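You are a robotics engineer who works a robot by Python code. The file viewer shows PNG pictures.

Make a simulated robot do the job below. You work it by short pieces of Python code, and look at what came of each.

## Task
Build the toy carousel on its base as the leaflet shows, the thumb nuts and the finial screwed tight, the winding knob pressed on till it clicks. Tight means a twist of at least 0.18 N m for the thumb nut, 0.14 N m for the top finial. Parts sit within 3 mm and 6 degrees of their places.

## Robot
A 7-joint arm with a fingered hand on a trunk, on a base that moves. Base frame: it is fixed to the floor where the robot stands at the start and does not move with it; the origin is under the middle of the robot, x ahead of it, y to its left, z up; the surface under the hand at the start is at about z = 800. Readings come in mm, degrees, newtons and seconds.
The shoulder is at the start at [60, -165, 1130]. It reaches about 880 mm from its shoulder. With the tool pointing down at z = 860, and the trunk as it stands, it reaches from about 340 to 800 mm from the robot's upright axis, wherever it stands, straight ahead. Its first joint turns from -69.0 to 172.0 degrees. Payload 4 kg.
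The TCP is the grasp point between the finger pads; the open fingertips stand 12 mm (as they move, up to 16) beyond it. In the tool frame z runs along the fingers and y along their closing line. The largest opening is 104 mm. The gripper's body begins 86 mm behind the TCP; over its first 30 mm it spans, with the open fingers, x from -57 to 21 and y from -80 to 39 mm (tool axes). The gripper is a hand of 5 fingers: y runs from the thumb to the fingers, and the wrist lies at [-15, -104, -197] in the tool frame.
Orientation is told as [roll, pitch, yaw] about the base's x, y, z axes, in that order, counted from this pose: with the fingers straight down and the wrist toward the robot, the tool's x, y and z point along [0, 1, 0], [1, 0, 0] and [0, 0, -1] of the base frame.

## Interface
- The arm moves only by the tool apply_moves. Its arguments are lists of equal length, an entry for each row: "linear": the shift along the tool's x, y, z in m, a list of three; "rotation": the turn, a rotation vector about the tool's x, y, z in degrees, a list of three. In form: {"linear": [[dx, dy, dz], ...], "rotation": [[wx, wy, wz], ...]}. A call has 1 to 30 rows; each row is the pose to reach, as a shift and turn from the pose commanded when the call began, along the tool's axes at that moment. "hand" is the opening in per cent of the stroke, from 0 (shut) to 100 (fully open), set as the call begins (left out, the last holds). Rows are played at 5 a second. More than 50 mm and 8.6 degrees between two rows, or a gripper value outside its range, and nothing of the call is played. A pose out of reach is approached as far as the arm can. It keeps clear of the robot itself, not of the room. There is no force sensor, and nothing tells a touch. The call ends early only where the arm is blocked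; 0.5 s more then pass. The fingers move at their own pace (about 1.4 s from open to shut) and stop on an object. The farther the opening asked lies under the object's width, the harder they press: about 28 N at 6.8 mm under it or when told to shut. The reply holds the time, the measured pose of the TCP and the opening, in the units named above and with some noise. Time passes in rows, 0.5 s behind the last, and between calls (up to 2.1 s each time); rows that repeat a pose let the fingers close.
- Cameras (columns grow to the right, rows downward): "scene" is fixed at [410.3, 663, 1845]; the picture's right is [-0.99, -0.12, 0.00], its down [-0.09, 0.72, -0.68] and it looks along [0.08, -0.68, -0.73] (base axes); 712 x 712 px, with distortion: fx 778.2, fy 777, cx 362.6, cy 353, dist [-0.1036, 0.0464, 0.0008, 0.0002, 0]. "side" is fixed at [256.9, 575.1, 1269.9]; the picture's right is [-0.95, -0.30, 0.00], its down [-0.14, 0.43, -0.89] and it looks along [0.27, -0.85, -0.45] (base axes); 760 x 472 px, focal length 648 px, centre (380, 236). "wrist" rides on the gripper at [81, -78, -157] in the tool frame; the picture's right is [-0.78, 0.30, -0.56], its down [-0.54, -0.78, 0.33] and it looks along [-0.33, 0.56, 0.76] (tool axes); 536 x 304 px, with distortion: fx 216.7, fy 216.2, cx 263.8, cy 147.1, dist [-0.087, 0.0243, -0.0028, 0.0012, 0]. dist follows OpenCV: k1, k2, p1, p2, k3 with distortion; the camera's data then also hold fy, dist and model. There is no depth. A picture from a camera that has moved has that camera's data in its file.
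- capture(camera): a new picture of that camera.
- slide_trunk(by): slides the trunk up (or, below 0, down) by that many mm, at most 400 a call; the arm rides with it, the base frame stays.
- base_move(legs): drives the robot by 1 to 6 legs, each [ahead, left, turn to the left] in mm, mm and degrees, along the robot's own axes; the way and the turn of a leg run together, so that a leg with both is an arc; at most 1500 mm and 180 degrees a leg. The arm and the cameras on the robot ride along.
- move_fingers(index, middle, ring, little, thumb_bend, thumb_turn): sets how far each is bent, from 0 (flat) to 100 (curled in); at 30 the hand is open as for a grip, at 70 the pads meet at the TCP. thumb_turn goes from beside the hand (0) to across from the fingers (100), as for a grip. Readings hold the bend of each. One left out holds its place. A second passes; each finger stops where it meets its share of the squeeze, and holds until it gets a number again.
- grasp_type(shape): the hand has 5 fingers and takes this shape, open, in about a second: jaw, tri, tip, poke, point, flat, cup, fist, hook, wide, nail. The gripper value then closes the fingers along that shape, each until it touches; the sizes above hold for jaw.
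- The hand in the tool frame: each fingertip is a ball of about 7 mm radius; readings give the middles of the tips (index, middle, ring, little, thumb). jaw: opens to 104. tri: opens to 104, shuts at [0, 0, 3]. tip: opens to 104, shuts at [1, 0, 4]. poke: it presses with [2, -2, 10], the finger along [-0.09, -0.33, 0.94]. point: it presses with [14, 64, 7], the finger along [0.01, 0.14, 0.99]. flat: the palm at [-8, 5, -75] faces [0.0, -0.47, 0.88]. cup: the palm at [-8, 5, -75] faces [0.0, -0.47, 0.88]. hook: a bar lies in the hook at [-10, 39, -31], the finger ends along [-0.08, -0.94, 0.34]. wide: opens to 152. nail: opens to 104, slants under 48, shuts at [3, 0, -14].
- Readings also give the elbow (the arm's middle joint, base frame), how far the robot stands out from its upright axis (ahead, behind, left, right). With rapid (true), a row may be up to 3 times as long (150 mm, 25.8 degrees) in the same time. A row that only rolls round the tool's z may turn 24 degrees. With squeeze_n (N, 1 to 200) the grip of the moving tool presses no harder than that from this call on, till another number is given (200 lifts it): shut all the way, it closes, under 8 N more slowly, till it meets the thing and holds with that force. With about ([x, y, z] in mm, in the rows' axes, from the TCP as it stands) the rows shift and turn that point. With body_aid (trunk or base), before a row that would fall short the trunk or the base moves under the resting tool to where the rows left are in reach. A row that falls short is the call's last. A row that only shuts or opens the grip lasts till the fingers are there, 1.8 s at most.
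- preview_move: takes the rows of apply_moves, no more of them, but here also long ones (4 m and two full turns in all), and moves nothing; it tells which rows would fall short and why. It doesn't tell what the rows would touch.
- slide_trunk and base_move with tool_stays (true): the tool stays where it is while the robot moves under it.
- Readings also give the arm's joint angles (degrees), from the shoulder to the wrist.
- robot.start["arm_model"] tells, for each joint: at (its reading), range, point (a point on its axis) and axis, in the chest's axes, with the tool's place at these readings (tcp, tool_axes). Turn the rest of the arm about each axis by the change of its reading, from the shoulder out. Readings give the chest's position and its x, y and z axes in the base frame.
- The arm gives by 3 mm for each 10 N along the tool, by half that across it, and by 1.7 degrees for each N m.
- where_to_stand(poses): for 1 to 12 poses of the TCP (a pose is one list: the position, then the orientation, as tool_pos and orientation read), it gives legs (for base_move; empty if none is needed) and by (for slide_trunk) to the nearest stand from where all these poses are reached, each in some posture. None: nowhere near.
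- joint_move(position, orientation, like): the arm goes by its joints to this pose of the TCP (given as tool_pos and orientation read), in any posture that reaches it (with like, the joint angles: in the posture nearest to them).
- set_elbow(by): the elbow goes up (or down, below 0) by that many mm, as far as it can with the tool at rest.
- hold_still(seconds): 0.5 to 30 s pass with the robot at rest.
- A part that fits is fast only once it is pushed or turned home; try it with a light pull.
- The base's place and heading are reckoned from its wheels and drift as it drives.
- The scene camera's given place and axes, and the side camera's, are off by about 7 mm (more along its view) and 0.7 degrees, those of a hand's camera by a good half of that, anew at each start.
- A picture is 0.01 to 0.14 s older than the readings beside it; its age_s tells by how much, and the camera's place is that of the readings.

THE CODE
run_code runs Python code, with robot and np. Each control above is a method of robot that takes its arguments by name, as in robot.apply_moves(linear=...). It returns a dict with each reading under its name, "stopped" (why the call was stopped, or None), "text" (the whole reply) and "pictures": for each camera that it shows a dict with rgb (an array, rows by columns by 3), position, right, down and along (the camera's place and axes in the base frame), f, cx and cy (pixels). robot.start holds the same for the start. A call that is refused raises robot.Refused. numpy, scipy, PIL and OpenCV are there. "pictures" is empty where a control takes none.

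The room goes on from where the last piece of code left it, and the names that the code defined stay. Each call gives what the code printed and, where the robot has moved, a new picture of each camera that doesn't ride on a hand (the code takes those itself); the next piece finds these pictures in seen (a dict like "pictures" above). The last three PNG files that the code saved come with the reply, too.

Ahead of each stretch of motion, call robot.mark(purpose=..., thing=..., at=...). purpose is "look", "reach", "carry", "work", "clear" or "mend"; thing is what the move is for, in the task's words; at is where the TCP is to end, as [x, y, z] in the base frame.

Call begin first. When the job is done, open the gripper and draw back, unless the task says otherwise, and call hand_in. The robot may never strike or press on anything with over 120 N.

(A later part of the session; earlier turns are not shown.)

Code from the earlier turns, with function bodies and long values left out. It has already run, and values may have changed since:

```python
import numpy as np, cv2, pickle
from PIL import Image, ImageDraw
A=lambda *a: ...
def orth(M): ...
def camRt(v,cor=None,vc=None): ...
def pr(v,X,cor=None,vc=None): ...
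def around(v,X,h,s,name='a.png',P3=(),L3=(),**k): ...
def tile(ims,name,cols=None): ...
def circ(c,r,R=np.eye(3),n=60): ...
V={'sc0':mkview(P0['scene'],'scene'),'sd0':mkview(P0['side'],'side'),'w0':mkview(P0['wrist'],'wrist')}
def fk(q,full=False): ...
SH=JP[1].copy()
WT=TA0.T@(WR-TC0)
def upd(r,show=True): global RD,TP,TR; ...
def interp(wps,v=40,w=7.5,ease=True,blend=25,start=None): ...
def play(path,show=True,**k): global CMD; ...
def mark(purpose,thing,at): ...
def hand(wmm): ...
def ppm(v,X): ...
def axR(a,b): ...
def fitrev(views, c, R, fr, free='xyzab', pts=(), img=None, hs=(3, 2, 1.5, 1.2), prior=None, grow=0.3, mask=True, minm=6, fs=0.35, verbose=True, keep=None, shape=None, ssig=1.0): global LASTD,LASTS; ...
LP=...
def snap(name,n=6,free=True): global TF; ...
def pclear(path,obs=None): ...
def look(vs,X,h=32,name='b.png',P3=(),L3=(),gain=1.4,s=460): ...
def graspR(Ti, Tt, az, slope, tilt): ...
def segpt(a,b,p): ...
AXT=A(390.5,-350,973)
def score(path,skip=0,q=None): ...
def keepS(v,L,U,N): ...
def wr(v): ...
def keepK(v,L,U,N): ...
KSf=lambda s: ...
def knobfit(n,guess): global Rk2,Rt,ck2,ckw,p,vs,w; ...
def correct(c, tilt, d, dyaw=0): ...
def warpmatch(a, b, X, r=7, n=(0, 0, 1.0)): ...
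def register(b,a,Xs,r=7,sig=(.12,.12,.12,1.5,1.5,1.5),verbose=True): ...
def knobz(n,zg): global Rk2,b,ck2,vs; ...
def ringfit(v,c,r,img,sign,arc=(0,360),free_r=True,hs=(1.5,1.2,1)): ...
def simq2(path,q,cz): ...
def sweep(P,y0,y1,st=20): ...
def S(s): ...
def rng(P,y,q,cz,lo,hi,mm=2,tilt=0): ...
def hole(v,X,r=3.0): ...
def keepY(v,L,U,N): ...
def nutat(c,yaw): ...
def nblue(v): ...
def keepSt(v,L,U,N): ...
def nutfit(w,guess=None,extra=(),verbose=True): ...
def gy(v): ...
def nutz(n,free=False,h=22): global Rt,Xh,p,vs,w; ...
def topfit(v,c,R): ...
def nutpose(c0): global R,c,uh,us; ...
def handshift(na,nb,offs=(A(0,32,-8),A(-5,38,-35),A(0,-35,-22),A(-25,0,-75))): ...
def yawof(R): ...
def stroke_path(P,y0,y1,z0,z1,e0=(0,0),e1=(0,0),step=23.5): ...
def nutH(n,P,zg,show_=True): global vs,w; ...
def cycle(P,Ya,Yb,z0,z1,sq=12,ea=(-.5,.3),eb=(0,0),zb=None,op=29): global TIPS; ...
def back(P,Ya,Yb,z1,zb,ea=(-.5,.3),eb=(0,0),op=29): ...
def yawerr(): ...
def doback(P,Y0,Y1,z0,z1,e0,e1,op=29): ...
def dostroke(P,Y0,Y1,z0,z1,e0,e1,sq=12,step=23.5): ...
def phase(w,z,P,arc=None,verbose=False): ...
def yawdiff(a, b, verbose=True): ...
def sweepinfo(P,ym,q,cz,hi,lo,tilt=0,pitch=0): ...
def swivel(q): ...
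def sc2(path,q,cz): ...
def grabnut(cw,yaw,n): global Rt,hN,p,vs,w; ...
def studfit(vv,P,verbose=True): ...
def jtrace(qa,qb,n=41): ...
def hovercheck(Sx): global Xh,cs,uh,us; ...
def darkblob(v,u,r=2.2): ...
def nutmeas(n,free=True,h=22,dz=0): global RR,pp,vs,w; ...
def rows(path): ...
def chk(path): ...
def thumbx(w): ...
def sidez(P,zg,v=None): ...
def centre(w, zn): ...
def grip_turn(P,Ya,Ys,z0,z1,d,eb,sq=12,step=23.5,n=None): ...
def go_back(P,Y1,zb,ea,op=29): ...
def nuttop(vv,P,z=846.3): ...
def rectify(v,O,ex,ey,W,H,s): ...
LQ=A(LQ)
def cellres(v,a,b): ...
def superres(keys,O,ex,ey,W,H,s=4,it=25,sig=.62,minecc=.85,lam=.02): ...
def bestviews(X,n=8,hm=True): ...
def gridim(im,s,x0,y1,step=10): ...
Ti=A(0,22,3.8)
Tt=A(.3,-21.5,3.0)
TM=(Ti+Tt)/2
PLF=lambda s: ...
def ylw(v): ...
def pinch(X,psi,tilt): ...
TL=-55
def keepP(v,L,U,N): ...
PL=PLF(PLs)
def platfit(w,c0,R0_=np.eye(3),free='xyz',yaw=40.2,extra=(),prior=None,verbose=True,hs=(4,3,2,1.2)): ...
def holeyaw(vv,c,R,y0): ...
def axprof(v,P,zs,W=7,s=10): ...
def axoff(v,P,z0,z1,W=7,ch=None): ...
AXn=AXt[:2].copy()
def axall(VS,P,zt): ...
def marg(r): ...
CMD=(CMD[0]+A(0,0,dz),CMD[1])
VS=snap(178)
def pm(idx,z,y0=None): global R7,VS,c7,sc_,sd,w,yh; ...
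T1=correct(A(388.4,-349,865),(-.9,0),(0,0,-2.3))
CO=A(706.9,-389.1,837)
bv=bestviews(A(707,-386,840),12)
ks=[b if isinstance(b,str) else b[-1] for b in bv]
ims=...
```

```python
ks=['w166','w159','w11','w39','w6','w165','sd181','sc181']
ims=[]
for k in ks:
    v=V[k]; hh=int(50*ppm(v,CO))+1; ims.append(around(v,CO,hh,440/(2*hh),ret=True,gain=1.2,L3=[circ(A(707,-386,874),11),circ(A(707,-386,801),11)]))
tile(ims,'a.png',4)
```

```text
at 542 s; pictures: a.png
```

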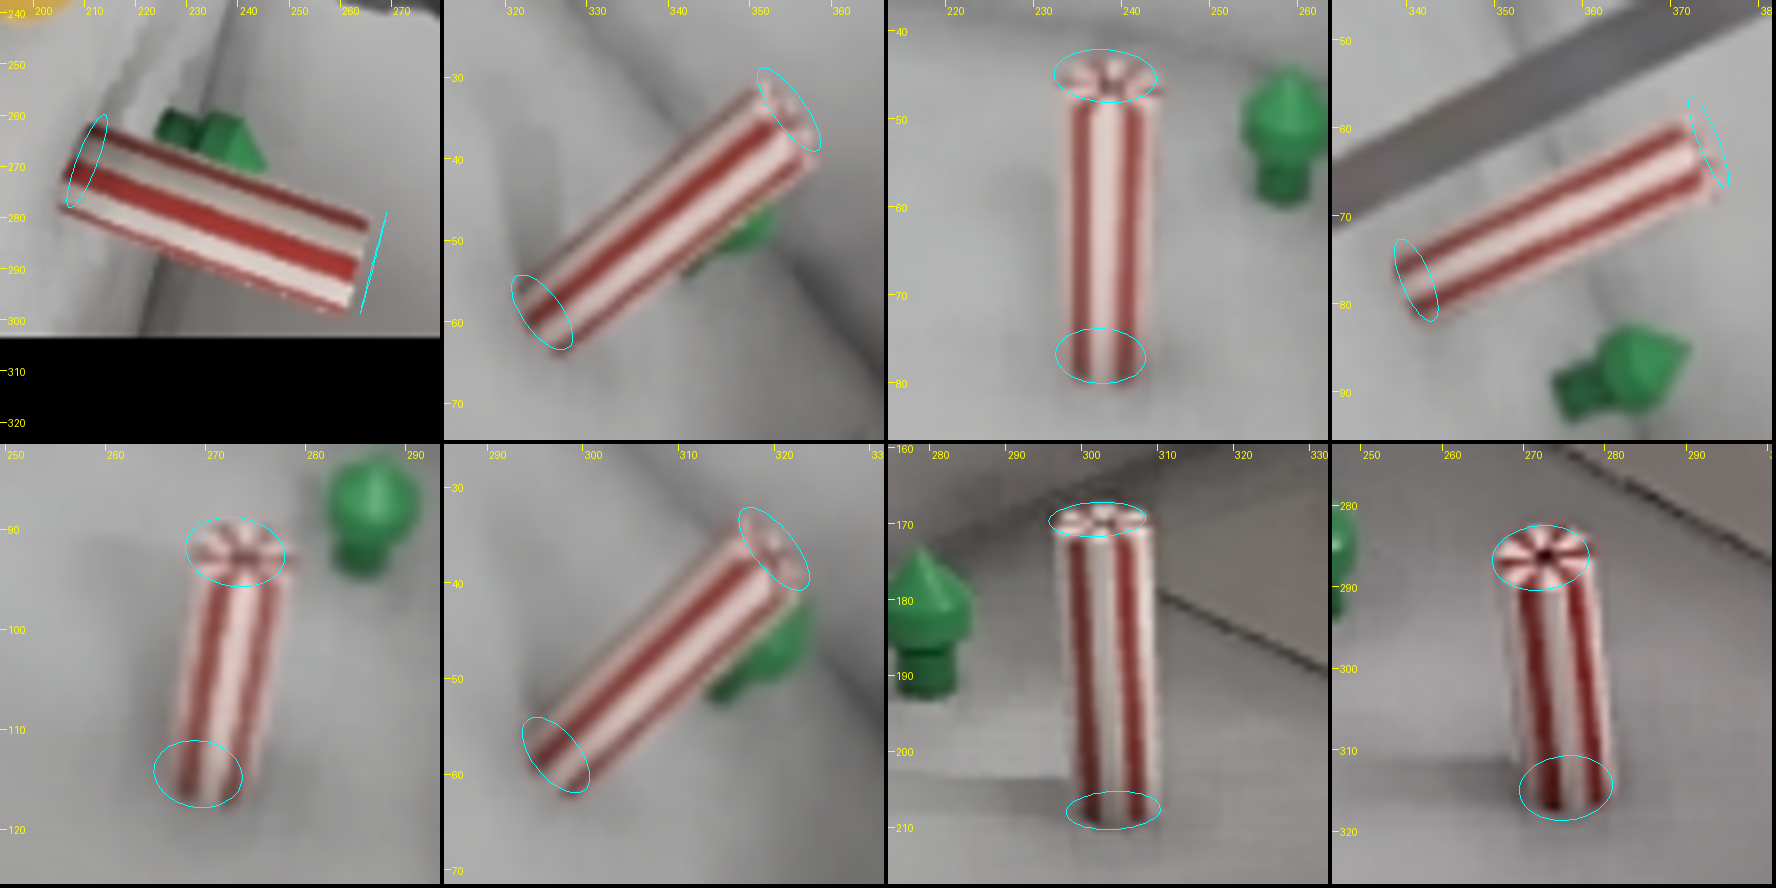

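```python
COL=A(706.5,-387,800.5); print(yawof(CMD[1]), CMD[0], RD['chest position'], RD['joint angles'])
q0=A(RD['joint angles']); cz=RD['chest position'][2]
Ti2,Tt2=A(0,16.5,3.8),A(.3,-16.5,3)
def pin(X,psi,tilt): R=graspR(Ti2,Tt2,psi,0,tilt); return (A(X)-R@((Ti2+Tt2)/2),R)
for psi in (10,25,40,55):
  for cz_ in (cz,):
    up=(CMD[0]+A(-8,9,135),CMD[1])
    G=pin(COL+A(0,0,31),psi,-57); Gh=(G[0]+A(0,0,70),G[1])
    mid=(A(560,-350,1000),pin(COL,(psi+42)/2,-56)[1])
    p=interp([up,mid,Gh,G],v=35,w=7)
    r=simq2(p,q0,cz_); print(psi,marg(r), pclear(p[6:]), score(p,6)['fa'])
    for ps2 in (42,57,72):
        Hv=pin(A(*AXn,975+31),ps2,-57)
        p2=interp([(G[0]+A(0,0,80),G[1]),(A(560,-360,1030),pin(COL,(psi+ps2)/2,-57)[1]),(Hv[0]+A(0,0,25),Hv[1]),Hv,(Hv[0]-A(0,0,113),Hv[1])],v=35,w=7,start=G)
        print('    ',ps2,marg(simq2(p2,r[-1][0],cz_)))
```

```text
43.16743965471717 [ 387.89 -345.57  861.22] [128.5, 35.4, 1315.8] [-43.5, 82.3, -40.7, 117.6, -73.7, -63.2, 76.9]
10 (array([ 2,  3, 99,  3, 92, 31, 75]), np.float64(137.2), array([-64, 144,   2, 100,  13, -35,  93])) {'leaf': 60, 'axle': 40, 'horse': 125} 162
     42 (array([ 0,  3, 94,  0, 94, 27, 75]), np.float64(123.31), array([-51,  89, -36, 123, -70, -68,  74]))
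     57 (array([ 1,  3, 83,  6, 78, 37, 75]), np.float64(123.3), array([-38,  94, -52, 117, -86, -63,  85]))
     72 (array([ 2,  3, 79, 11, 60, 42, 72]), np.float64(123.29), array([ -33,   97,  -57,  110, -104,  -59,   96]))
25 (array([ 6,  3, 98,  4, 92, 31, 68]), np.float64(289.13), array([-60, 144,  -9,  98, -12, -63, 102])) {'leaf': 53, 'axle': 41, 'horse': 133} 139
     42 (array([  1,   1, 100,   0,  94,  18,  70]), np.float64(299.93), array([-64,  88, -22, 123, -70, -67,  74]))
     57 (array([ 1,  1, 92,  7, 80, 25, 70]), np.float64(299.91), array([-65,  97, -28, 117, -84, -68,  85]))
     72 (array([ 6,  1, 78, 13, 59, 42, 70]), np.float64(299.89), array([ -31,   97,  -59,  110, -105,  -59,   96]))
40 (array([ 3, 29, 98,  4, 92, 31, 87]), np.float64(269.85), array([-63, 106,  13,  93, -50, -46,  72])) {'leaf': 47, 'axle': 42, 'horse': 150} 101
     42 (array([ 3,  7, 81,  0, 94, 37, 65]), np.float64(244.68), array([-27,  89, -60, 123, -70, -69,  75]))
     57 (array([ 0,  8, 82,  7, 78, 38, 64]), np.float64(244.66), array([-36,  94, -54, 117, -86, -63,  85]))
     72 (array([ 0,  7, 85, 15, 62, 34, 64]), np.float64(244.65), array([ -51,   99,  -42,  110, -102,  -63,   95]))
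55 (array([ 8, 26, 98,  4, 92, 31, 71]), np.float64(241.49), array([-58, 109,  -4,  87, -67, -39,  93])) {'leaf': 45, 'axle': 22, 'horse': 171} 109
     42 (array([ 3, 26, 84,  1, 94, 35, 70]), np.float64(218.49), array([-33,  89, -54, 123, -70, -68,  75]))
     57 (array([ 3, 24, 78,  8, 78, 41, 69]), np.float64(218.47), array([-30,  94, -60, 117, -86, -63,  85]))
     72 (array([ 4, 23, 77, 15, 59, 44, 67]), np.float64(218.46), array([ -30,   97,  -60,  110, -105,  -59,   96]))
at 542 s; pictures: none, as the robot has not moved
```

```python
psi=25
G=pin(COL+A(0,0,31),psi,-57); Gh=(G[0]+A(0,0,70),G[1])
mid=(A(560,-350,1000),pin(COL,(psi+42)/2,-56)[1])
p=interp([up,mid,Gh,G],v=35,w=7)
for (P_,R_),x in zip(p,simq2(p,q0,cz)): print(np.round(P_),round(yawof(R_)),np.round(x[0]).astype(int),round(x[1],1),np.round(x[2]))
print(robot.preview_move(**rows(p))['text'][:600])
print(np.round(CMD[1],2), np.round(G[1],2))
```

```text
[ 387. -344.  878.] 43 [-44  85 -41 120 -72 -65  77] 0.0 [ 168. -465. 1276.]
[ 385. -342.  911.] 43 [-47  93 -42 126 -69 -71  78] 0.0 [ 200. -467. 1309.]
[ 383. -340.  944.] 43 [-48 101 -44 132 -67 -77  80] 0.0 [ 234. -463. 1341.]
[ 381. -338.  977.] 43 [-48 109 -48 137 -67 -83  83] 0.0 [ 267. -453. 1372.]
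[ 394. -338.  997.] 43 [-46 114 -49 140 -64 -84  85] 0.0 [ 284. -443. 1394.]
[ 427. -340.  997.] 41 [-43 115 -43 140 -56 -79  84] 0.0 [ 286. -441. 1401.]
[ 460. -343.  998.] 40 [-42 115 -36 138 -48 -74  82] 0.0 [ 286. -440. 1404.]
[ 493. -345.  999.] 38 [-42 114 -28 136 -41 -69  79] 0.0 [ 285. -441. 1401.]
[ 526. -347.  999.] 37 [-44 113 -19 133 -33 -65  75] 0.0 [ 286. -443. 1394.]
[ 559. -350. 1000.] 35 [-48 112  -9 130 -26 -62  71] 0.0 [ 293. -443. 1385.]
[ 586. -356.  983.] 33 [-60 112   5 123 -23 -61  70] 0.0 [ 308. -441. 1364.]
[ 613. -363.  965.] 32 [-60 112   8 118 -23 -59  70] 42.7 [ 309. -441. 1364.]
[ 640. -369.  947.] 30 [-60 113  10 112 -23 -56  70] 84.7 [ 311. -440. 1366.]
[ 668. -376.  929.] 29 [-60 144 -10 107 -15 -62 104] 117.7 [ 433. -328. 1436.]
[ 695. -382.  911.] 27 [-60 130   5 101 -13 -50  85] 124.3 [ 385. -387. 1408.]
[ 705. -385.  883.] 26 [-60 129   5  97 -17 -58  85] 216.0 [ 382. -390. 1406.]
[ 705. -385.  850.] 26 [-60 130   4  98 -19 -68  85] 289.1 [ 387. -385. 1409.]
[ 705. -385.  833.] 26 [-60 144  -9  98 -12 -63 102] 265.2 [ 431. -330. 1435.]
every row is in reach
fingertips at the last pose, as now bent (base frame): [[719.0, -380.0, 831.0], [683.0, -346.0, 873.0], [682.0, -350.0, 891.0], [682.0, -352.0, 903.0], [690.0, -394.0, 832.0]]
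[[-0.37  0.73  0.58]
 [ 0.44  0.68 -0.59]
 [-0.82  0.03 -0.57]] [[-0.24  0.9   0.38]
 [ 0.49  0.45 -0.75]
 [-0.84  0.01 -0.54]]
at 542 s; pictures: scene, side
```

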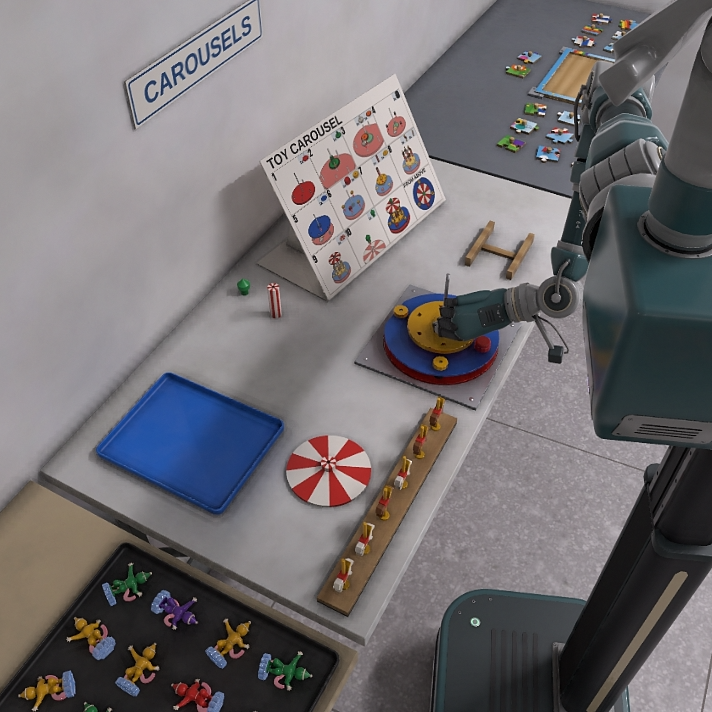

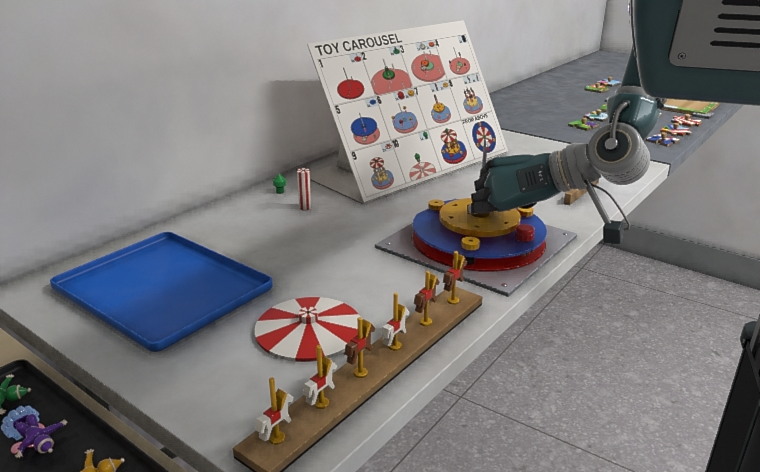

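```python
psi=25; TC=-58
G=pin(COL+A(0,0,31),psi,TC); bk=A(np.cos(np.radians(psi+90)),np.sin(np.radians(psi+90)),0)
SO=(G[0]+40*bk+A(0,0,12),G[1])
S0=(CMD[0]+A(0,0,2),CMD[1])
up=(CMD[0]+A(-8,9,137),CMD[1])
mid=(A(545,-335,1000),pin(COL,33,-56)[1])
p=interp([up,mid,(SO[0]+A(-12,8,55),SO[1]),SO],v=38,w=7,start=S0)
print(len(p),pclear(p[5:])); chk([S0]+p)
mark('clear','platform',up[0])
play([S0],hand=hand(50))
mark('reach','column',G[0])
play(p)
VS=snap(182); sd,sc_,w=VS
look(VS,COL+A(0,0,36),h=70,s=560,L3=[circ(COL+A(0,0,72),11),circ(COL,11)])
c8,R8=fitrev(VS[:2],A(*AXn,841.6),np.eye(3),PL,free='xyzab',img=ylw,mask=False,keep=keepP,hs=(3,2,1.2,1))[:2]; print(holeyaw(VS[:2],c8,R8,34.7))
```

```text
15 {'leaf': 78, 'axle': 32, 'horse': 105}
t 543.4 pos [ 388.7 -344.9  864.1] ori [-54.9  -2.1  43.1] err [0.81 0.67 0.88] [ 0.31  0.06 -0.06] w 47.7 cz 1314.5 q [-43  83 -41 118 -73 -63  76] 
t 547.8 pos [ 687.  -345.8  846.7] ori [-57.7  -0.1  26.5] err [-1.34  2.44  1.27] [0.19 0.31 0.05] w 49.3 cz 1314.2 q [  7  44 -32  90 -28 -43  18] 
fit c [ 388.77 -349.89  841.84] axis [0.02 0.07] g [0.04 0.08] sd [0.14 0.38 0.25 0.23 0.18] n [135, 150] med [0.03, 0.19] 
  holes [-1.9  0.2 -0.5 -0.2 -0.4  0.3 -0.   0.1 -2.4 -0.5]
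34.38848061529895
at 548 s; pictures: scene, side, b.png
```

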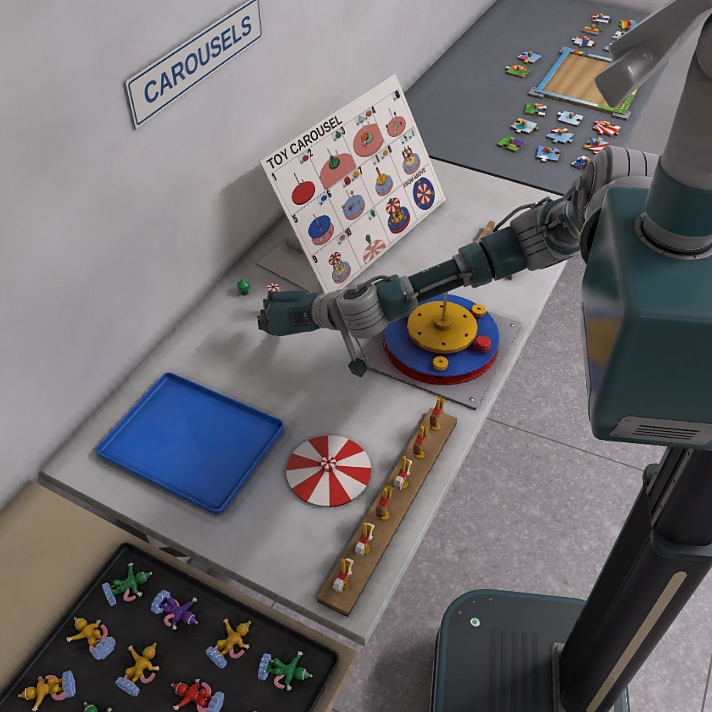

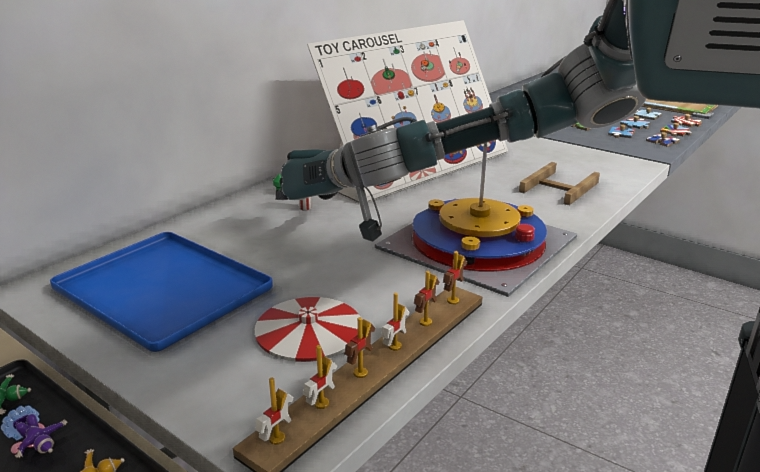

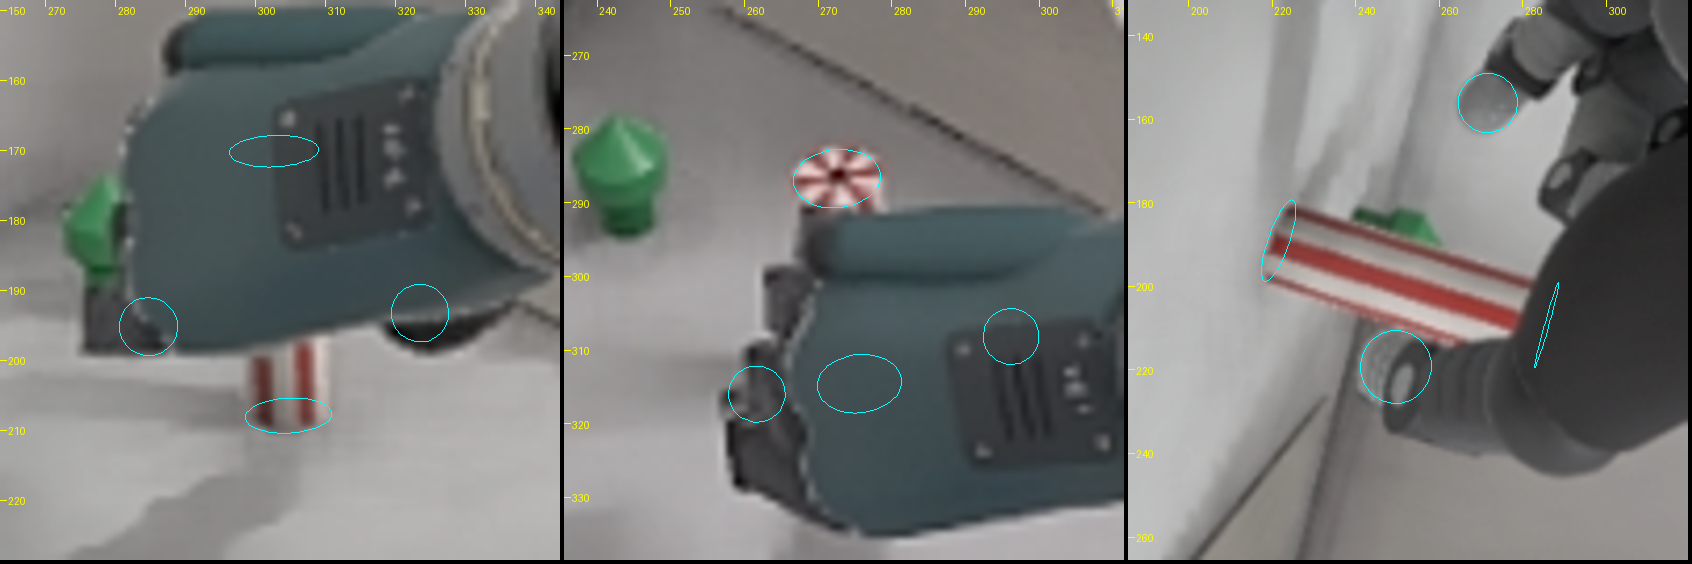

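```python
el=A(RD['elbow']); wr=CMD[0]+CMD[1]@WT; print(el,wr,segpt(el,wr,AXT),AXT)
print(score([G]))
Image.fromarray(sd['rgb'][20:260,330:680]).resize((1400,960),Image.LANCZOS).save('a.png')
c=A(RD['chest position']); Rc=orth(A(RD['chest axes']).T)
ps=fk(A(RD['joint angles']),True)[2]; print(np.round([c+Rc@x for x in ps]))
print(swivel(A(RD['joint angles'])))
```

```text
[ 236.5 -353.9 1068.8] [ 523.29 -252.35  962.15] 63.54582962935538 [ 390.5 -350.   973. ]
{'e': 0.05, 'm': 64.2, 'M': array([ 76,  67, 115,  64, 136,  80, 153]), 'ax': 108, 'horse': 165, 'leaf': 55, 'dq': 0, 'fa': 47, 'n': 1, 'q': array([ 10,  44, -32,  80, -28, -35,  19]), 'ez': 1069}
[[ 188.  -55. 1314.]
 [ 188. -125. 1314.]
 [ 197. -196. 1242.]
 [ 236. -355. 1067.]
 [ 328. -330. 1025.]
 [ 520. -249.  966.]
 [ 567. -267.  942.]]
-66
at 548 s; pictures: a.png
```

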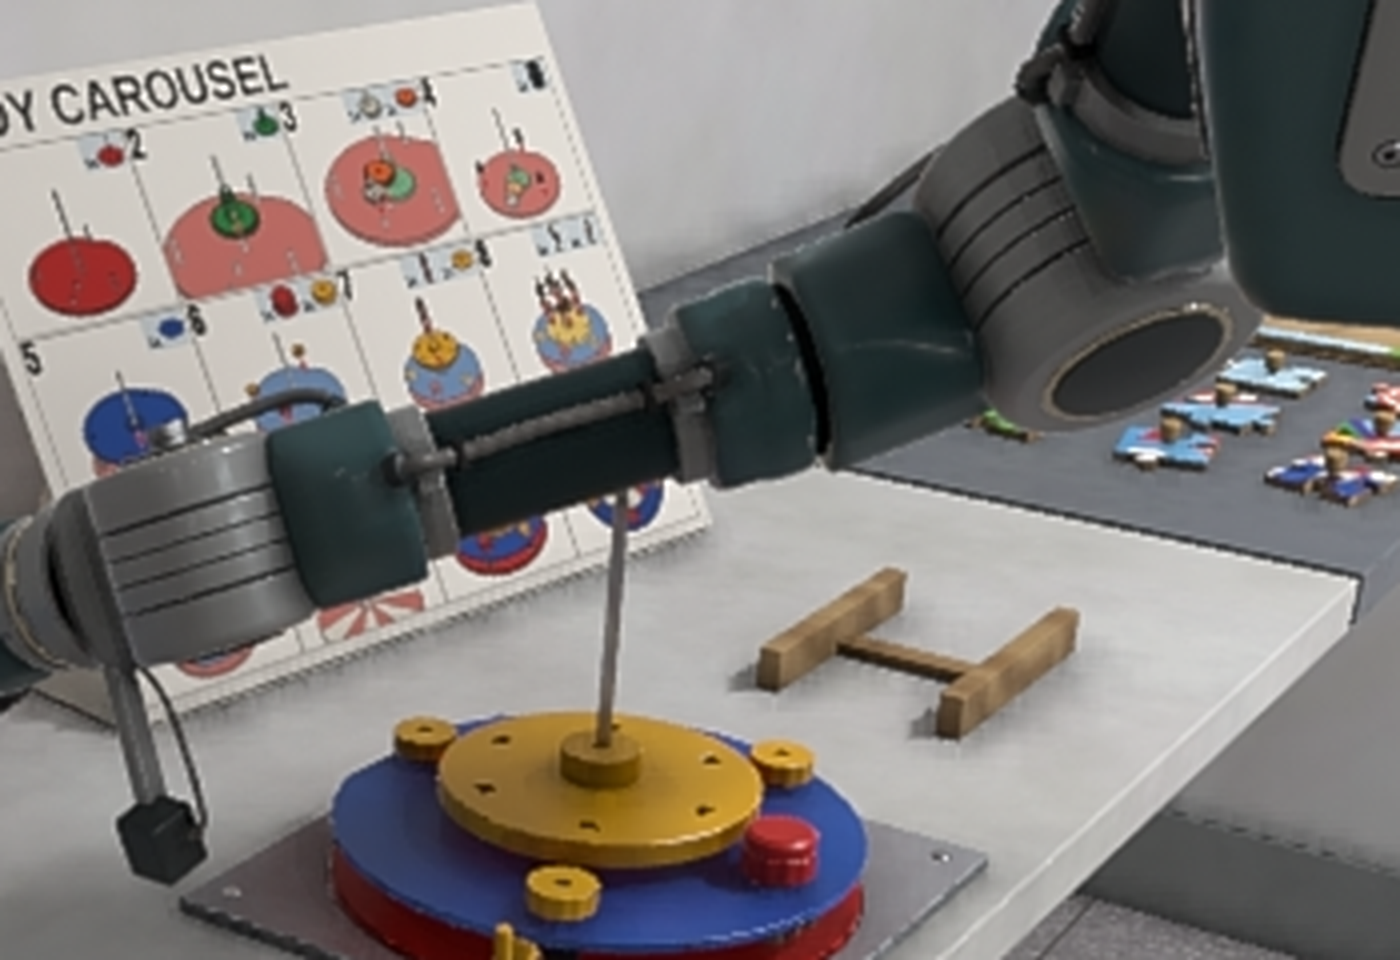

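```python
mark('reach','column',G[0])
r=robot.set_elbow(by=170); upd(r); print(r['stopped'],RD['elbow'])
el=A(RD['elbow']); wr=CMD[0]+CMD[1]@WT; print(segpt(el,wr,AXT))
VS=snap(183); sd,sc_,w=VS
look(VS,COL+A(0,0,36),h=70,s=560,L3=[circ(COL+A(0,0,72),11),circ(COL,11)])
print(w['T'][0]-CMD[0],w['tips'][[0,4]])
```

```text
t 550.7 pos [ 685.5 -346.3  847.5] ori [-57.7  -0.2  26.5] err [-2.84  1.94  2.07] [0.24 0.22 0.05] w 49.3 cz 1313.4 q [  74   50 -136   90  -16  -62   74] 
None [403.1, -373.0, 1238.1]
135.28595711877514
[-0.88  0.45  0.87] [[ -0.4  32.6   4.4]
 [  0.  -33.2   3.9]]
at 551 s; pictures: scene, side, b.png
```

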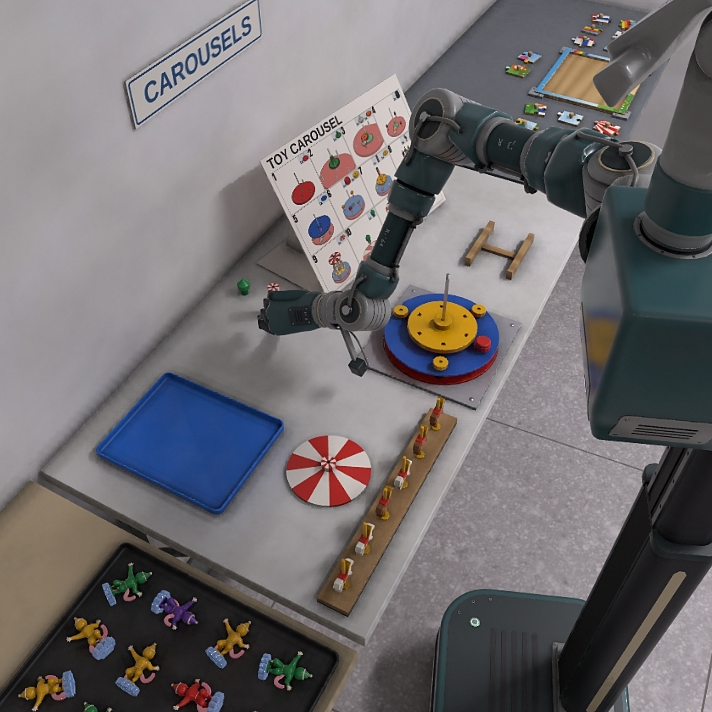

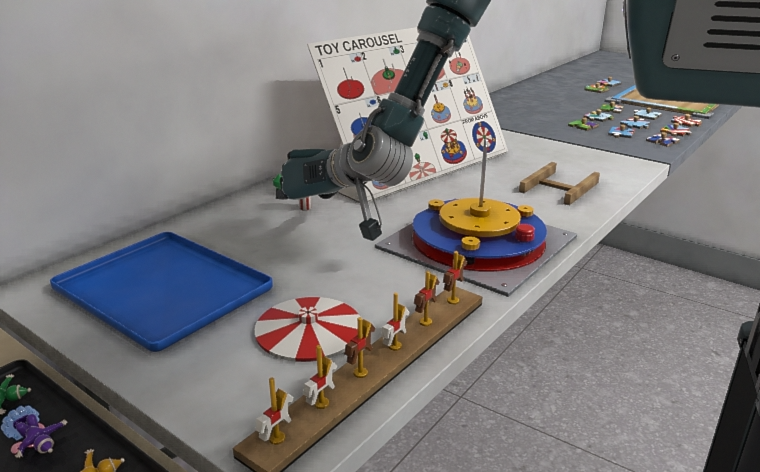

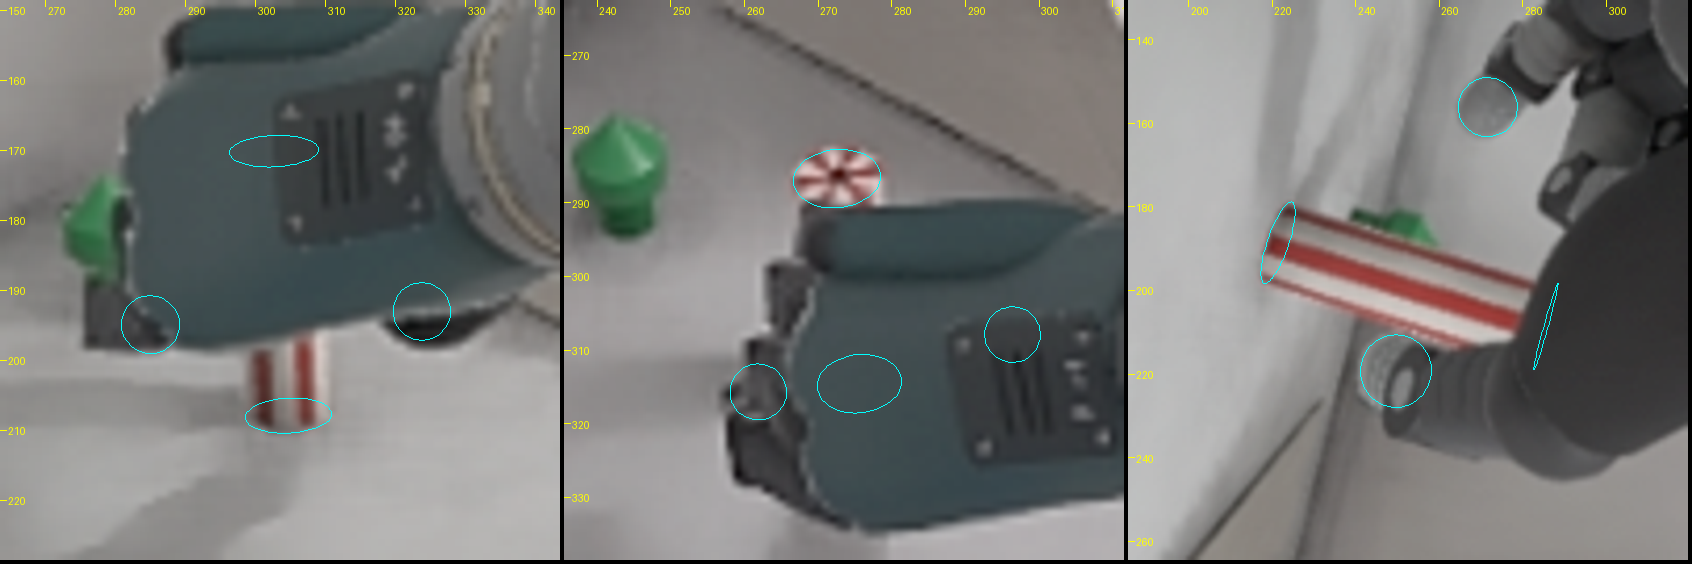

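```python
from scipy.optimize import least_squares
from scipy.ndimage import gaussian_filter
def rays(v,box,ss=3):
    x0,y0,x1,y1=box; xs=x0+(np.arange((x1-x0)*ss)+.5)/ss-.5; ys=y0+(np.arange((y1-y0)*ss)+.5)/ss-.5
    U=np.stack(np.meshgrid(xs,ys),-1).reshape(-1,1,2); n=cv2.undistortPoints(U,v['K'],v['d']).reshape(-1,2)
    Rc,t=camRt(v); D=np.c_[n,np.ones(len(n))]@Rc.T; D/=np.linalg.norm(D,axis=1)[:,None]
    return t,D,(len(ys),len(xs))
X_=A(700.,-380,830); 
for v in VS:
    u=pr(v,X_); t,D,sh=rays(v,(int(u[0]),int(u[1]),int(u[0])+1,int(u[1])+1),1); print(v['cam'],np.round(pr(v,t+500*D[0])-np.floor(u),3))
def redn(v):
    g=v['rgb'].astype(float); return (g[...,0]-g[...,1])/(g[...,0]+g[...,1]+20)
def colrender(t,D,sh,c,R,ph,rad,Ln,px,ss=3,sig=.75):
    o=R.T@(t-c); d=D@R; a=d[:,0]**2+d[:,1]**2; b=o[0]*d[:,0]+o[1]*d[:,1]; s0=-b/a; m=np.hypot(o[0]+s0*d[:,0],o[1]+s0*d[:,1])
    s=s0-np.sqrt(np.maximum(rad**2-m**2,0)/a); H=o+s[:,None]*d; e=px/ss
    sg=lambda x:np.clip(.5+x/e,0,1)
    side=sg(rad-m)*sg(H[:,2])*sg(Ln-H[:,2]); an=np.arctan2(H[:,1],H[:,0])
    st=lambda an,r:sg(np.sin(6*(an-ph))/6*r*.8)
    s2=(Ln-o[2])/d[:,2]; H2=o+s2[:,None]*d; r2=np.hypot(H2[:,0],H2[:,1]); cap=sg(rad-r2)*(o[2]>Ln)
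    cov=np.clip(side+cap,0,1); red_=side*st(an,rad)+cap*st(np.arctan2(H2[:,1],H2[:,0]),r2)*sg(r2-3.3)
    f=lambda z:gaussian_filter(z.reshape(sh),sig*ss)[ss//2::ss,ss//2::ss]
    return f(red_),f(cov)
def colfit(vv,c0,R0_=np.eye(3),ph=None,free='xyzp',rad=10.7,Ln=72,masks=None,inside=-1,name=None,verbose=True):
    S=[]
    for i,v in enumerate(vv):
        U=pr(v,np.vstack([circ(c0,rad+4,R0_),circ(c0+R0_[:,2]*Ln,rad+4,R0_)])); H_,W_=v['rgb'].shape[:2]
        box=(max(int(U[:,0].min())-2,0),max(int(U[:,1].min())-2,0),min(int(U[:,0].max())+3,W_),min(int(U[:,1].max())+3,H_))
        t,D,sh=rays(v,box); g=v['rgb'][box[1]:box[3],box[0]:box[2]].astype(float); y=redn(v)[box[1]:box[3],box[0]:box[2]]; px=1/ppm(v,c0)
        _,cov=colrender(t,D,sh,c0,R0_,0,rad,Ln,px)
        dark=(g.max(-1)<62)|((g[...,1]>g[...,0]+8))
        M=(cov>(.02 if inside<0 else inside))&~cv2.dilate(dark.astype(np.uint8),np.ones((3,3))).astype(bool)
        if masks and masks[i] is not None:
            yy,xx=np.mgrid[box[1]:box[3],box[0]:box[2]]; M&=masks[i](xx,yy)
        S.append((t,D,sh,y,M,px,g))
    def un(x):
        d=dict(zip(free,x)); return c0+A(d.get('x',0),d.get('y',0),d.get('z',0)),axR(-d.get('b',0),d.get('a',0))@R0_,ph+np.radians(d.get('p',0)*4),rad+d.get('r',0),Ln+d.get('L',0)
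    def res(x,ret=False):
        o=[];im=[]
        for t,D,sh,y,M,px,g in S:
            m,cov=colrender(t,D,sh,*un(x),px); B=np.c_[m[M],np.ones(M.sum())]; k=np.linalg.lstsq(B,y[M],rcond=None)[0]; k[0]=max(k[0],0); o.append(y[M]-B@k); im.append(np.hstack([y,k[0]*m+k[1],(y-k[0]*m-k[1])*M+.15*M]))
        return im if ret else np.concatenate(o)
    if ph is None:
        cs=[]
        for ph in np.radians(np.arange(0,60,6)): cs.append(np.abs(res(np.zeros(len(free)))).sum())
        ph=np.radians(6*np.argmin(cs))
    r=least_squares(lambda x:res(x-10),np.full(len(free),10.),diff_step=.01,loss='soft_l1',f_scale=.03,max_nfev=25); x=r.x-10
    c,R,p_,rd,L_=un(x); sdv=np.sqrt(np.diag(np.linalg.pinv(r.jac.T@r.jac)))*r.fun.std()*2.5
    if verbose: print('col',np.round(c,2),'lean',np.round(np.degrees(R[:2,2]),2),'ph',round(np.degrees(p_),1),'r',round(rd,2),'L',round(L_,1),'sd',np.round(sdv,2),'rms',round(r.fun.std(),3),[int(s[4].sum()) for s in S])
    if name: tile([Image.fromarray(np.clip(i*400+30,0,255).astype(np.uint8)).convert('RGB').resize((600,int(600*i.shape[0]/i.shape[1])),Image.NEAREST) for i in res(x,True)],name,3)
    return c,R,p_,rd,L_
print(np.round(np.degrees((axR(-2,1))[:2,2]),2))
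o=colfit([V[k] for k in ('w166','w159','w11','w6','w183','sd181','sc181')],COL,free='xyzprL',name='a.png')
o2=colfit([V[k] for k in ('w183','sd181','sc181')],o[0],ph=o[2],free='xyzprL')
o3=colfit([V[k] for k in ('w183',)],o[0],ph=o[2],rad=o[3],Ln=o[4],free='xyzp')
```

```text
side [-0.5 -0.5]
scene [-0.5 -0.5]
wrist [-0.5 -0.5]
[1. 2.]
col [ 706.69 -387.45  800.33] lean [0. 0.] ph 4.9 r 10.98 L 71.0 sd [0.14 0.15 0.41 0.15 0.06 0.53] rms 0.057 [1331, 603, 510, 365, 1314, 626, 482]
col [ 707.4  -388.14  799.94] lean [0. 0.] ph 4.6 r 10.84 L 73.1 sd [0.15 0.19 0.41 0.16 0.07 0.62] rms 0.05 [1314, 625, 477]
col [ 708.67 -389.18  799.31] lean [0. 0.] ph 5.3 r 10.98 L 71.0 sd [0.87 0.84 0.48 0.24] rms 0.058 [1333]
at 551 s; pictures: a.png
```

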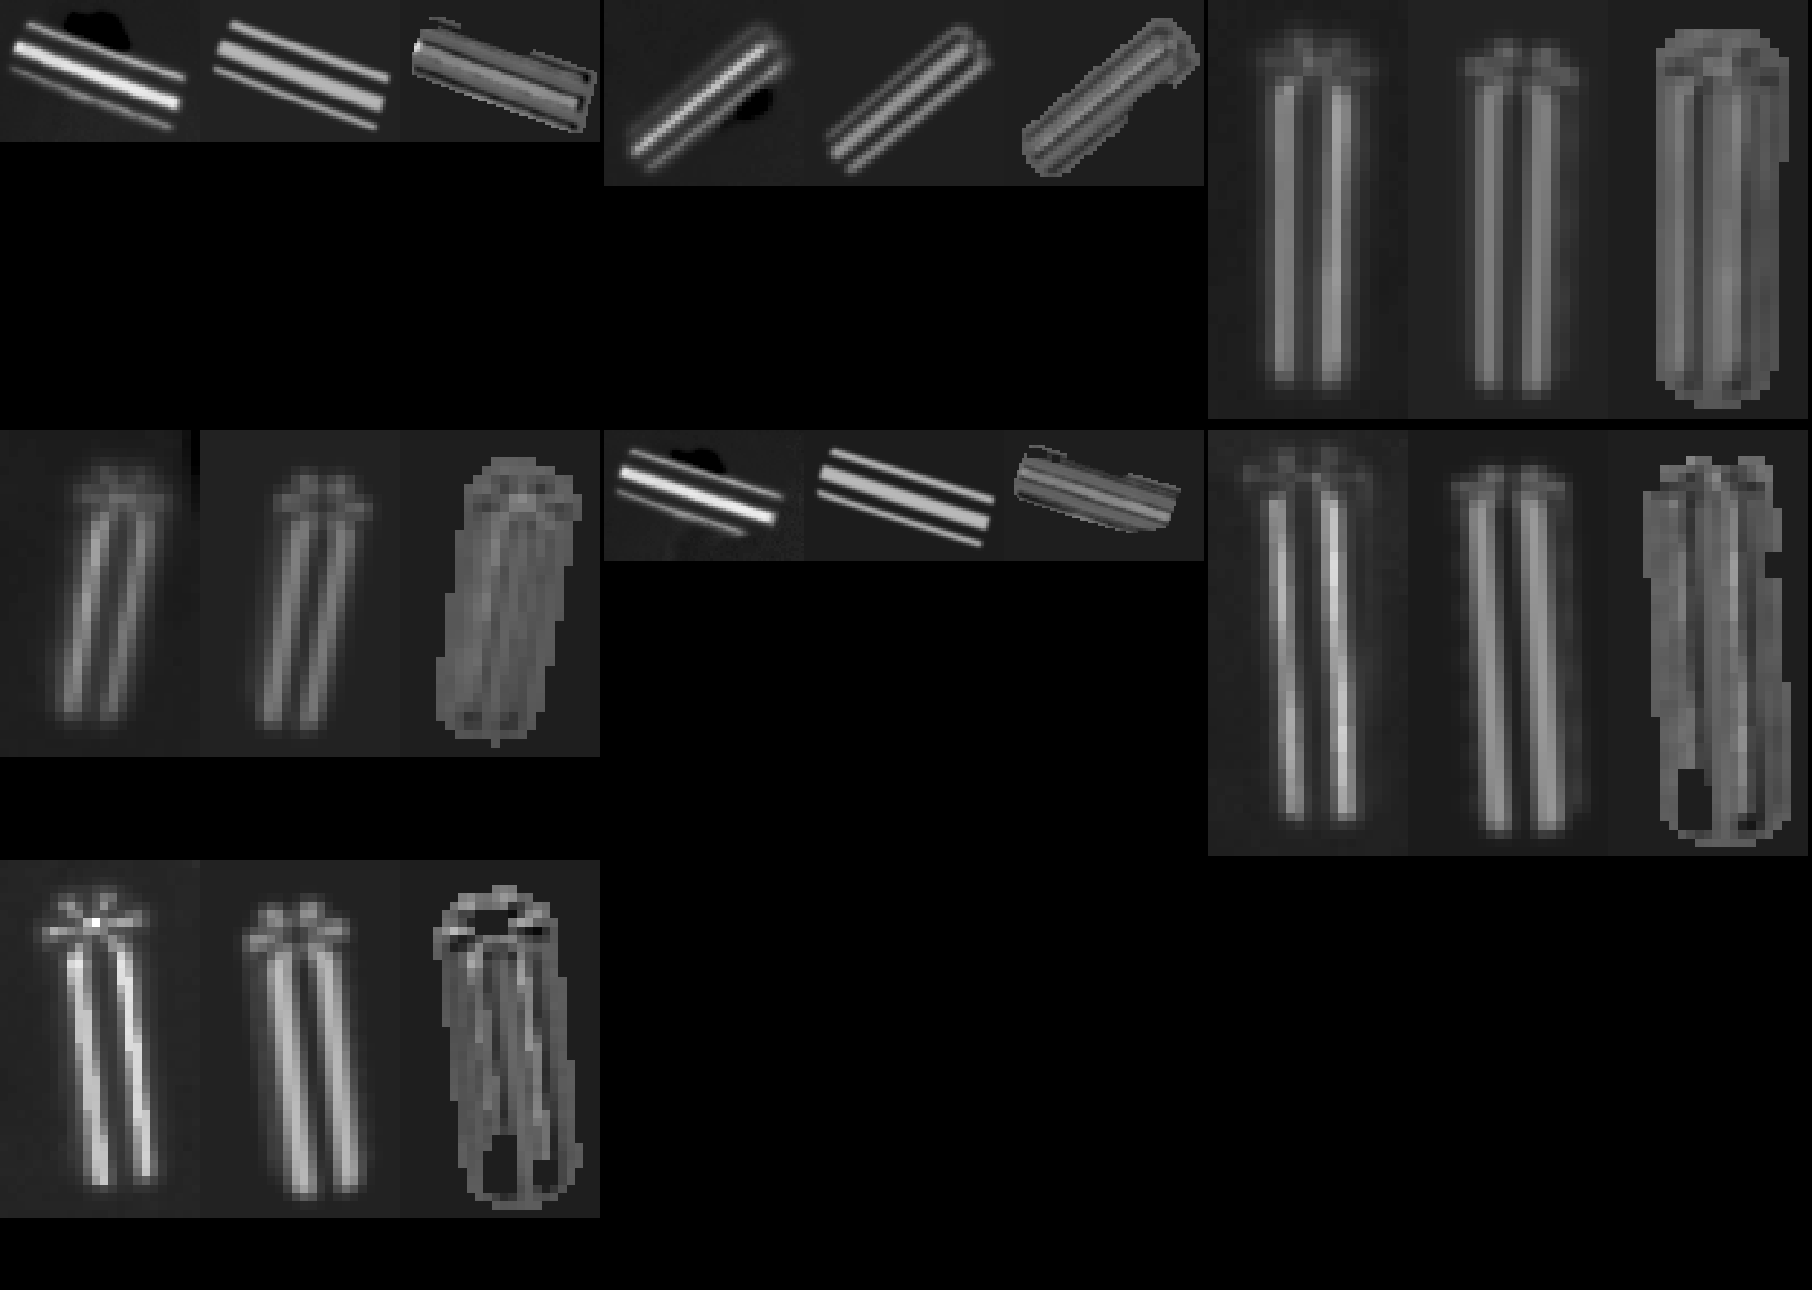

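```python
def rays(v,box,ss=3):
    x0,y0,x1,y1=box; xs=x0+(np.arange((x1-x0)*ss)+.5)/ss; ys=y0+(np.arange((y1-y0)*ss)+.5)/ss
    U=np.stack(np.meshgrid(xs,ys),-1).reshape(-1,1,2); n=cv2.undistortPoints(U,v['K'],v['d']).reshape(-1,2)
    Rc,t=camRt(v); D=np.c_[n,np.ones(len(n))]@Rc.T; D/=np.linalg.norm(D,axis=1)[:,None]
    return t,D,(len(ys),len(xs))
for v in VS:
    u=pr(v,X_); t,D,sh=rays(v,(int(u[0]),int(u[1]),int(u[0])+1,int(u[1])+1),1); print(v['cam'],np.round(pr(v,t+500*D[0])-np.floor(u),3))
def redn(v):
    g=v['rgb'].astype(float); return (g[...,0]-g[...,1])/(g[...,0]+60)*.8
o=colfit([V[k] for k in ('w166','w159','w11','w6','w183','sd181','sc181')],COL,ph=np.radians(5),free='xyzprL',name='a.png')
o2=colfit([V[k] for k in ('w183','sd181','sc181')],o[0],ph=o[2],free='xyzprL')
o3=colfit([V[k] for k in ('w183',)],o[0],ph=o[2],rad=o[3],Ln=o[4],free='xyzp')
o3=colfit([V[k] for k in ('sd181','sc181')],o[0],ph=o[2],rad=o[3],Ln=o[4],free='xyzp')
```

```text
side [ 0. -0.]
scene [0. 0.]
wrist [ 0. -0.]
col [ 706.32 -387.88  800.81] lean [0. 0.] ph 4.3 r 10.97 L 70.6 sd [0.08 0.08 0.23 0.09 0.04 0.3 ] rms 0.035 [1321, 612, 524, 360, 1326, 617, 478]
col [ 706.23 -387.58  800.91] lean [0. 0.] ph 4.1 r 10.87 L 71.8 sd [0.1  0.12 0.25 0.11 0.05 0.41] rms 0.031 [1319, 614, 478]
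col [ 707.68 -388.95  800.29] lean [0. 0.] ph 4.2 r 10.97 L 70.6 sd [0.72 0.71 0.39 0.17] rms 0.037 [1339]
col [ 706.24 -387.45  802.13] lean [0. 0.] ph 4.4 r 10.97 L 70.6 sd [0.14 0.32 0.31 0.12] rms 0.022 [625, 482]
at 551 s; pictures: a.png
```

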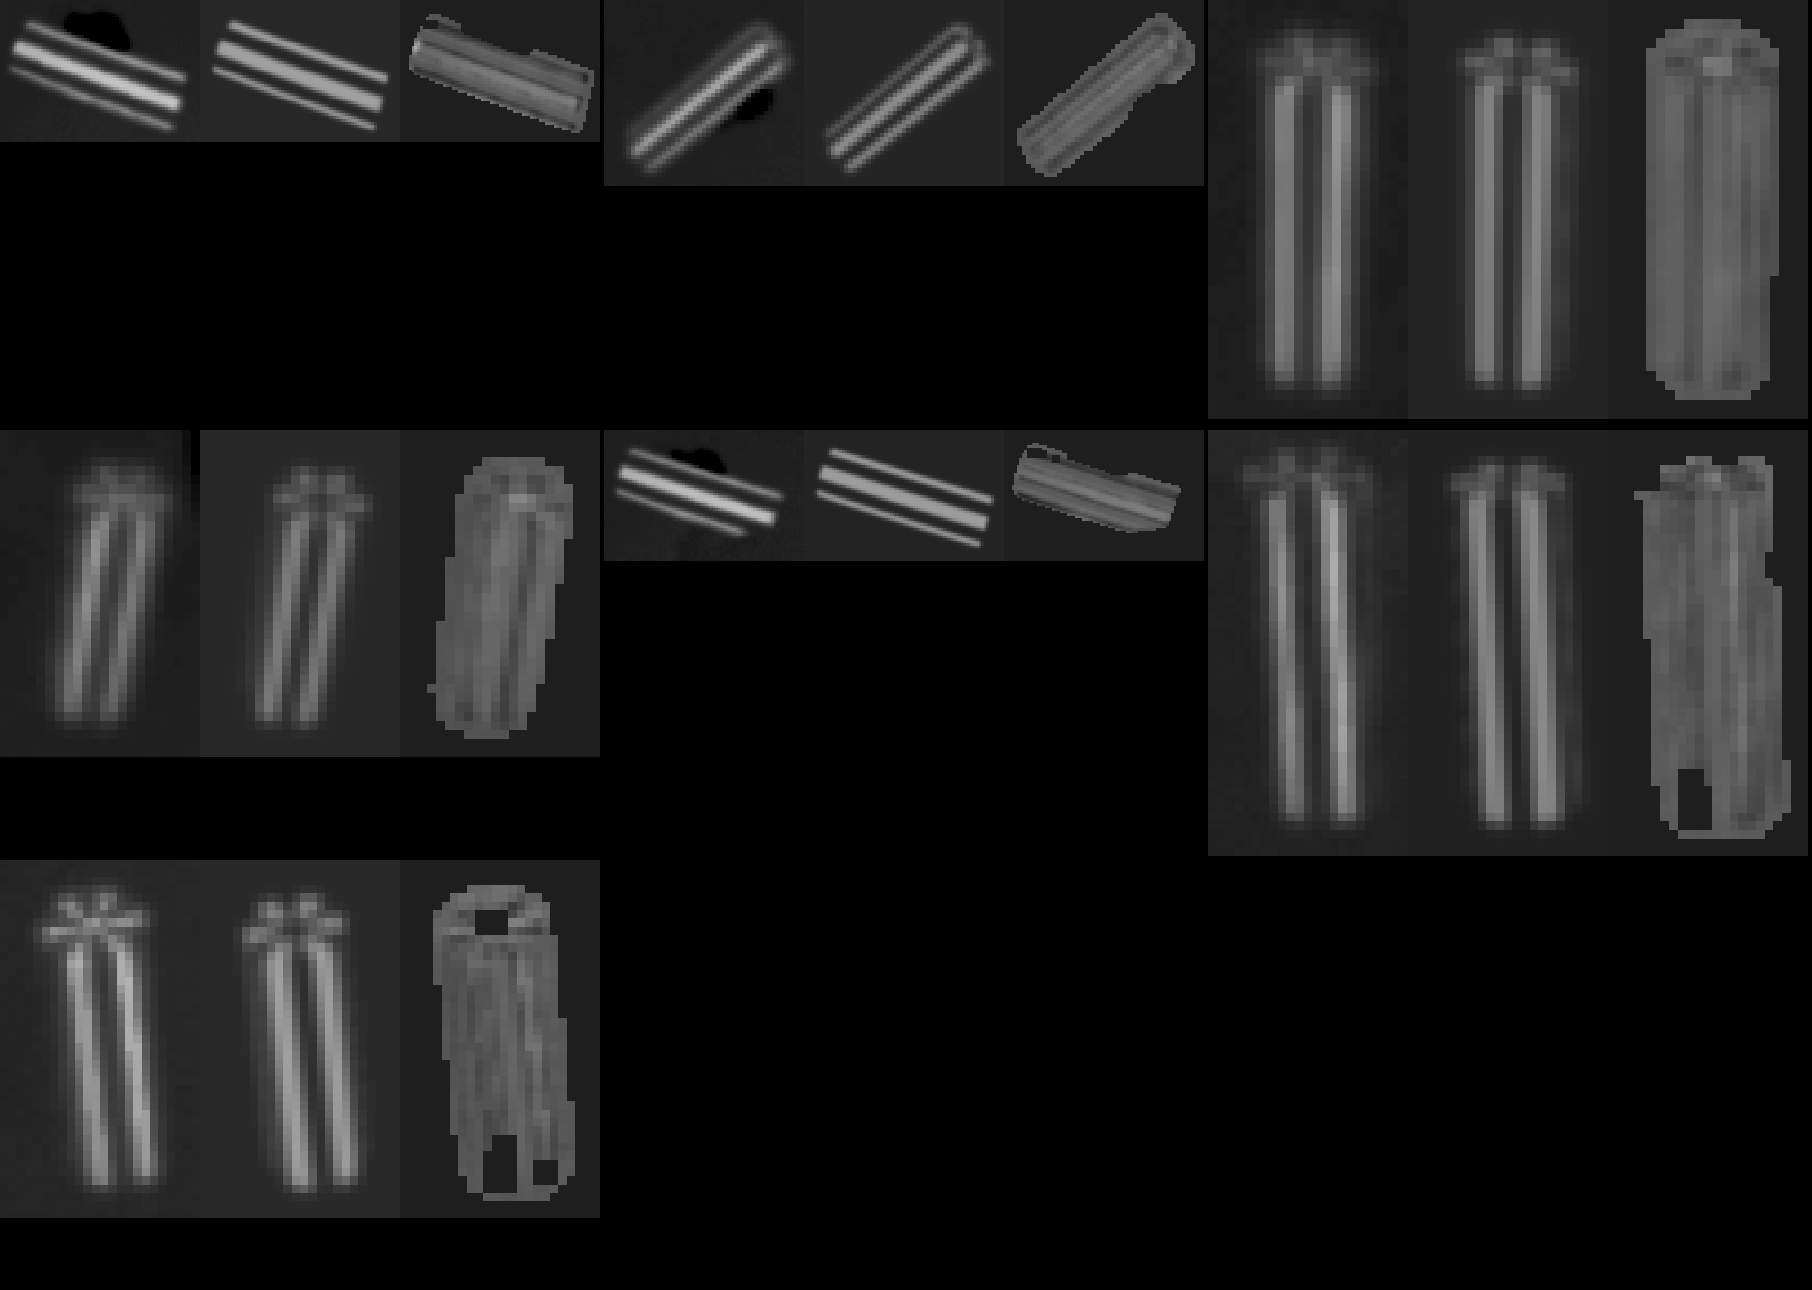

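```python
COL=A(706.3,-387.7,801); CPH=np.radians(4.3)
G=pin(COL+A(0,0,31),psi,TC); G=(G[0]-A(-1.2,.9,1.1),G[1])
p=interp([G],v=14,w=5); chk(p); play(p)
VS=snap(184); sd,sc_,w=VS
look(VS,COL+A(0,0,36),h=70,s=560,L3=[circ(COL+A(0,0,71),11),circ(COL,11)])
T=w['T']; tp=[T[0]+T[1]@w['tips'][k] for k in (0,4)]; m=(tp[0]+tp[1])/2
o=colfit([w],COL,ph=CPH,rad=11,Ln=71,free='xzp')
d=m-COL; print('mid-col: along pinch',round(d@A(np.cos(np.radians(psi)),np.sin(np.radians(psi)),0),2),'back',round(d@bk,2),'z',round(d[2],1), TP-CMD[0], RD['elbow'])
```

```text
t 552.0 pos [ 705.1 -385.   833.7] ori [-57.7  -0.1  26.5] err [-1.14  1.09  0.87] [0.19 0.31 0.05] w 49.3 cz 1313.8 q [  66   52 -125   80  -20  -53   72] 
col [ 706.64 -387.7   802.43] lean [0. 0.] ph 6.8 r 11 L 71 sd [0.12 0.5  0.13] rms 0.032 [1399]
mid-col: along pinch 0.37 back -1.51 z 30.1 [-1.14  1.09  0.87] [384.8, -382.4, 1216.1]
at 552 s; pictures: scene, side, b.png
```

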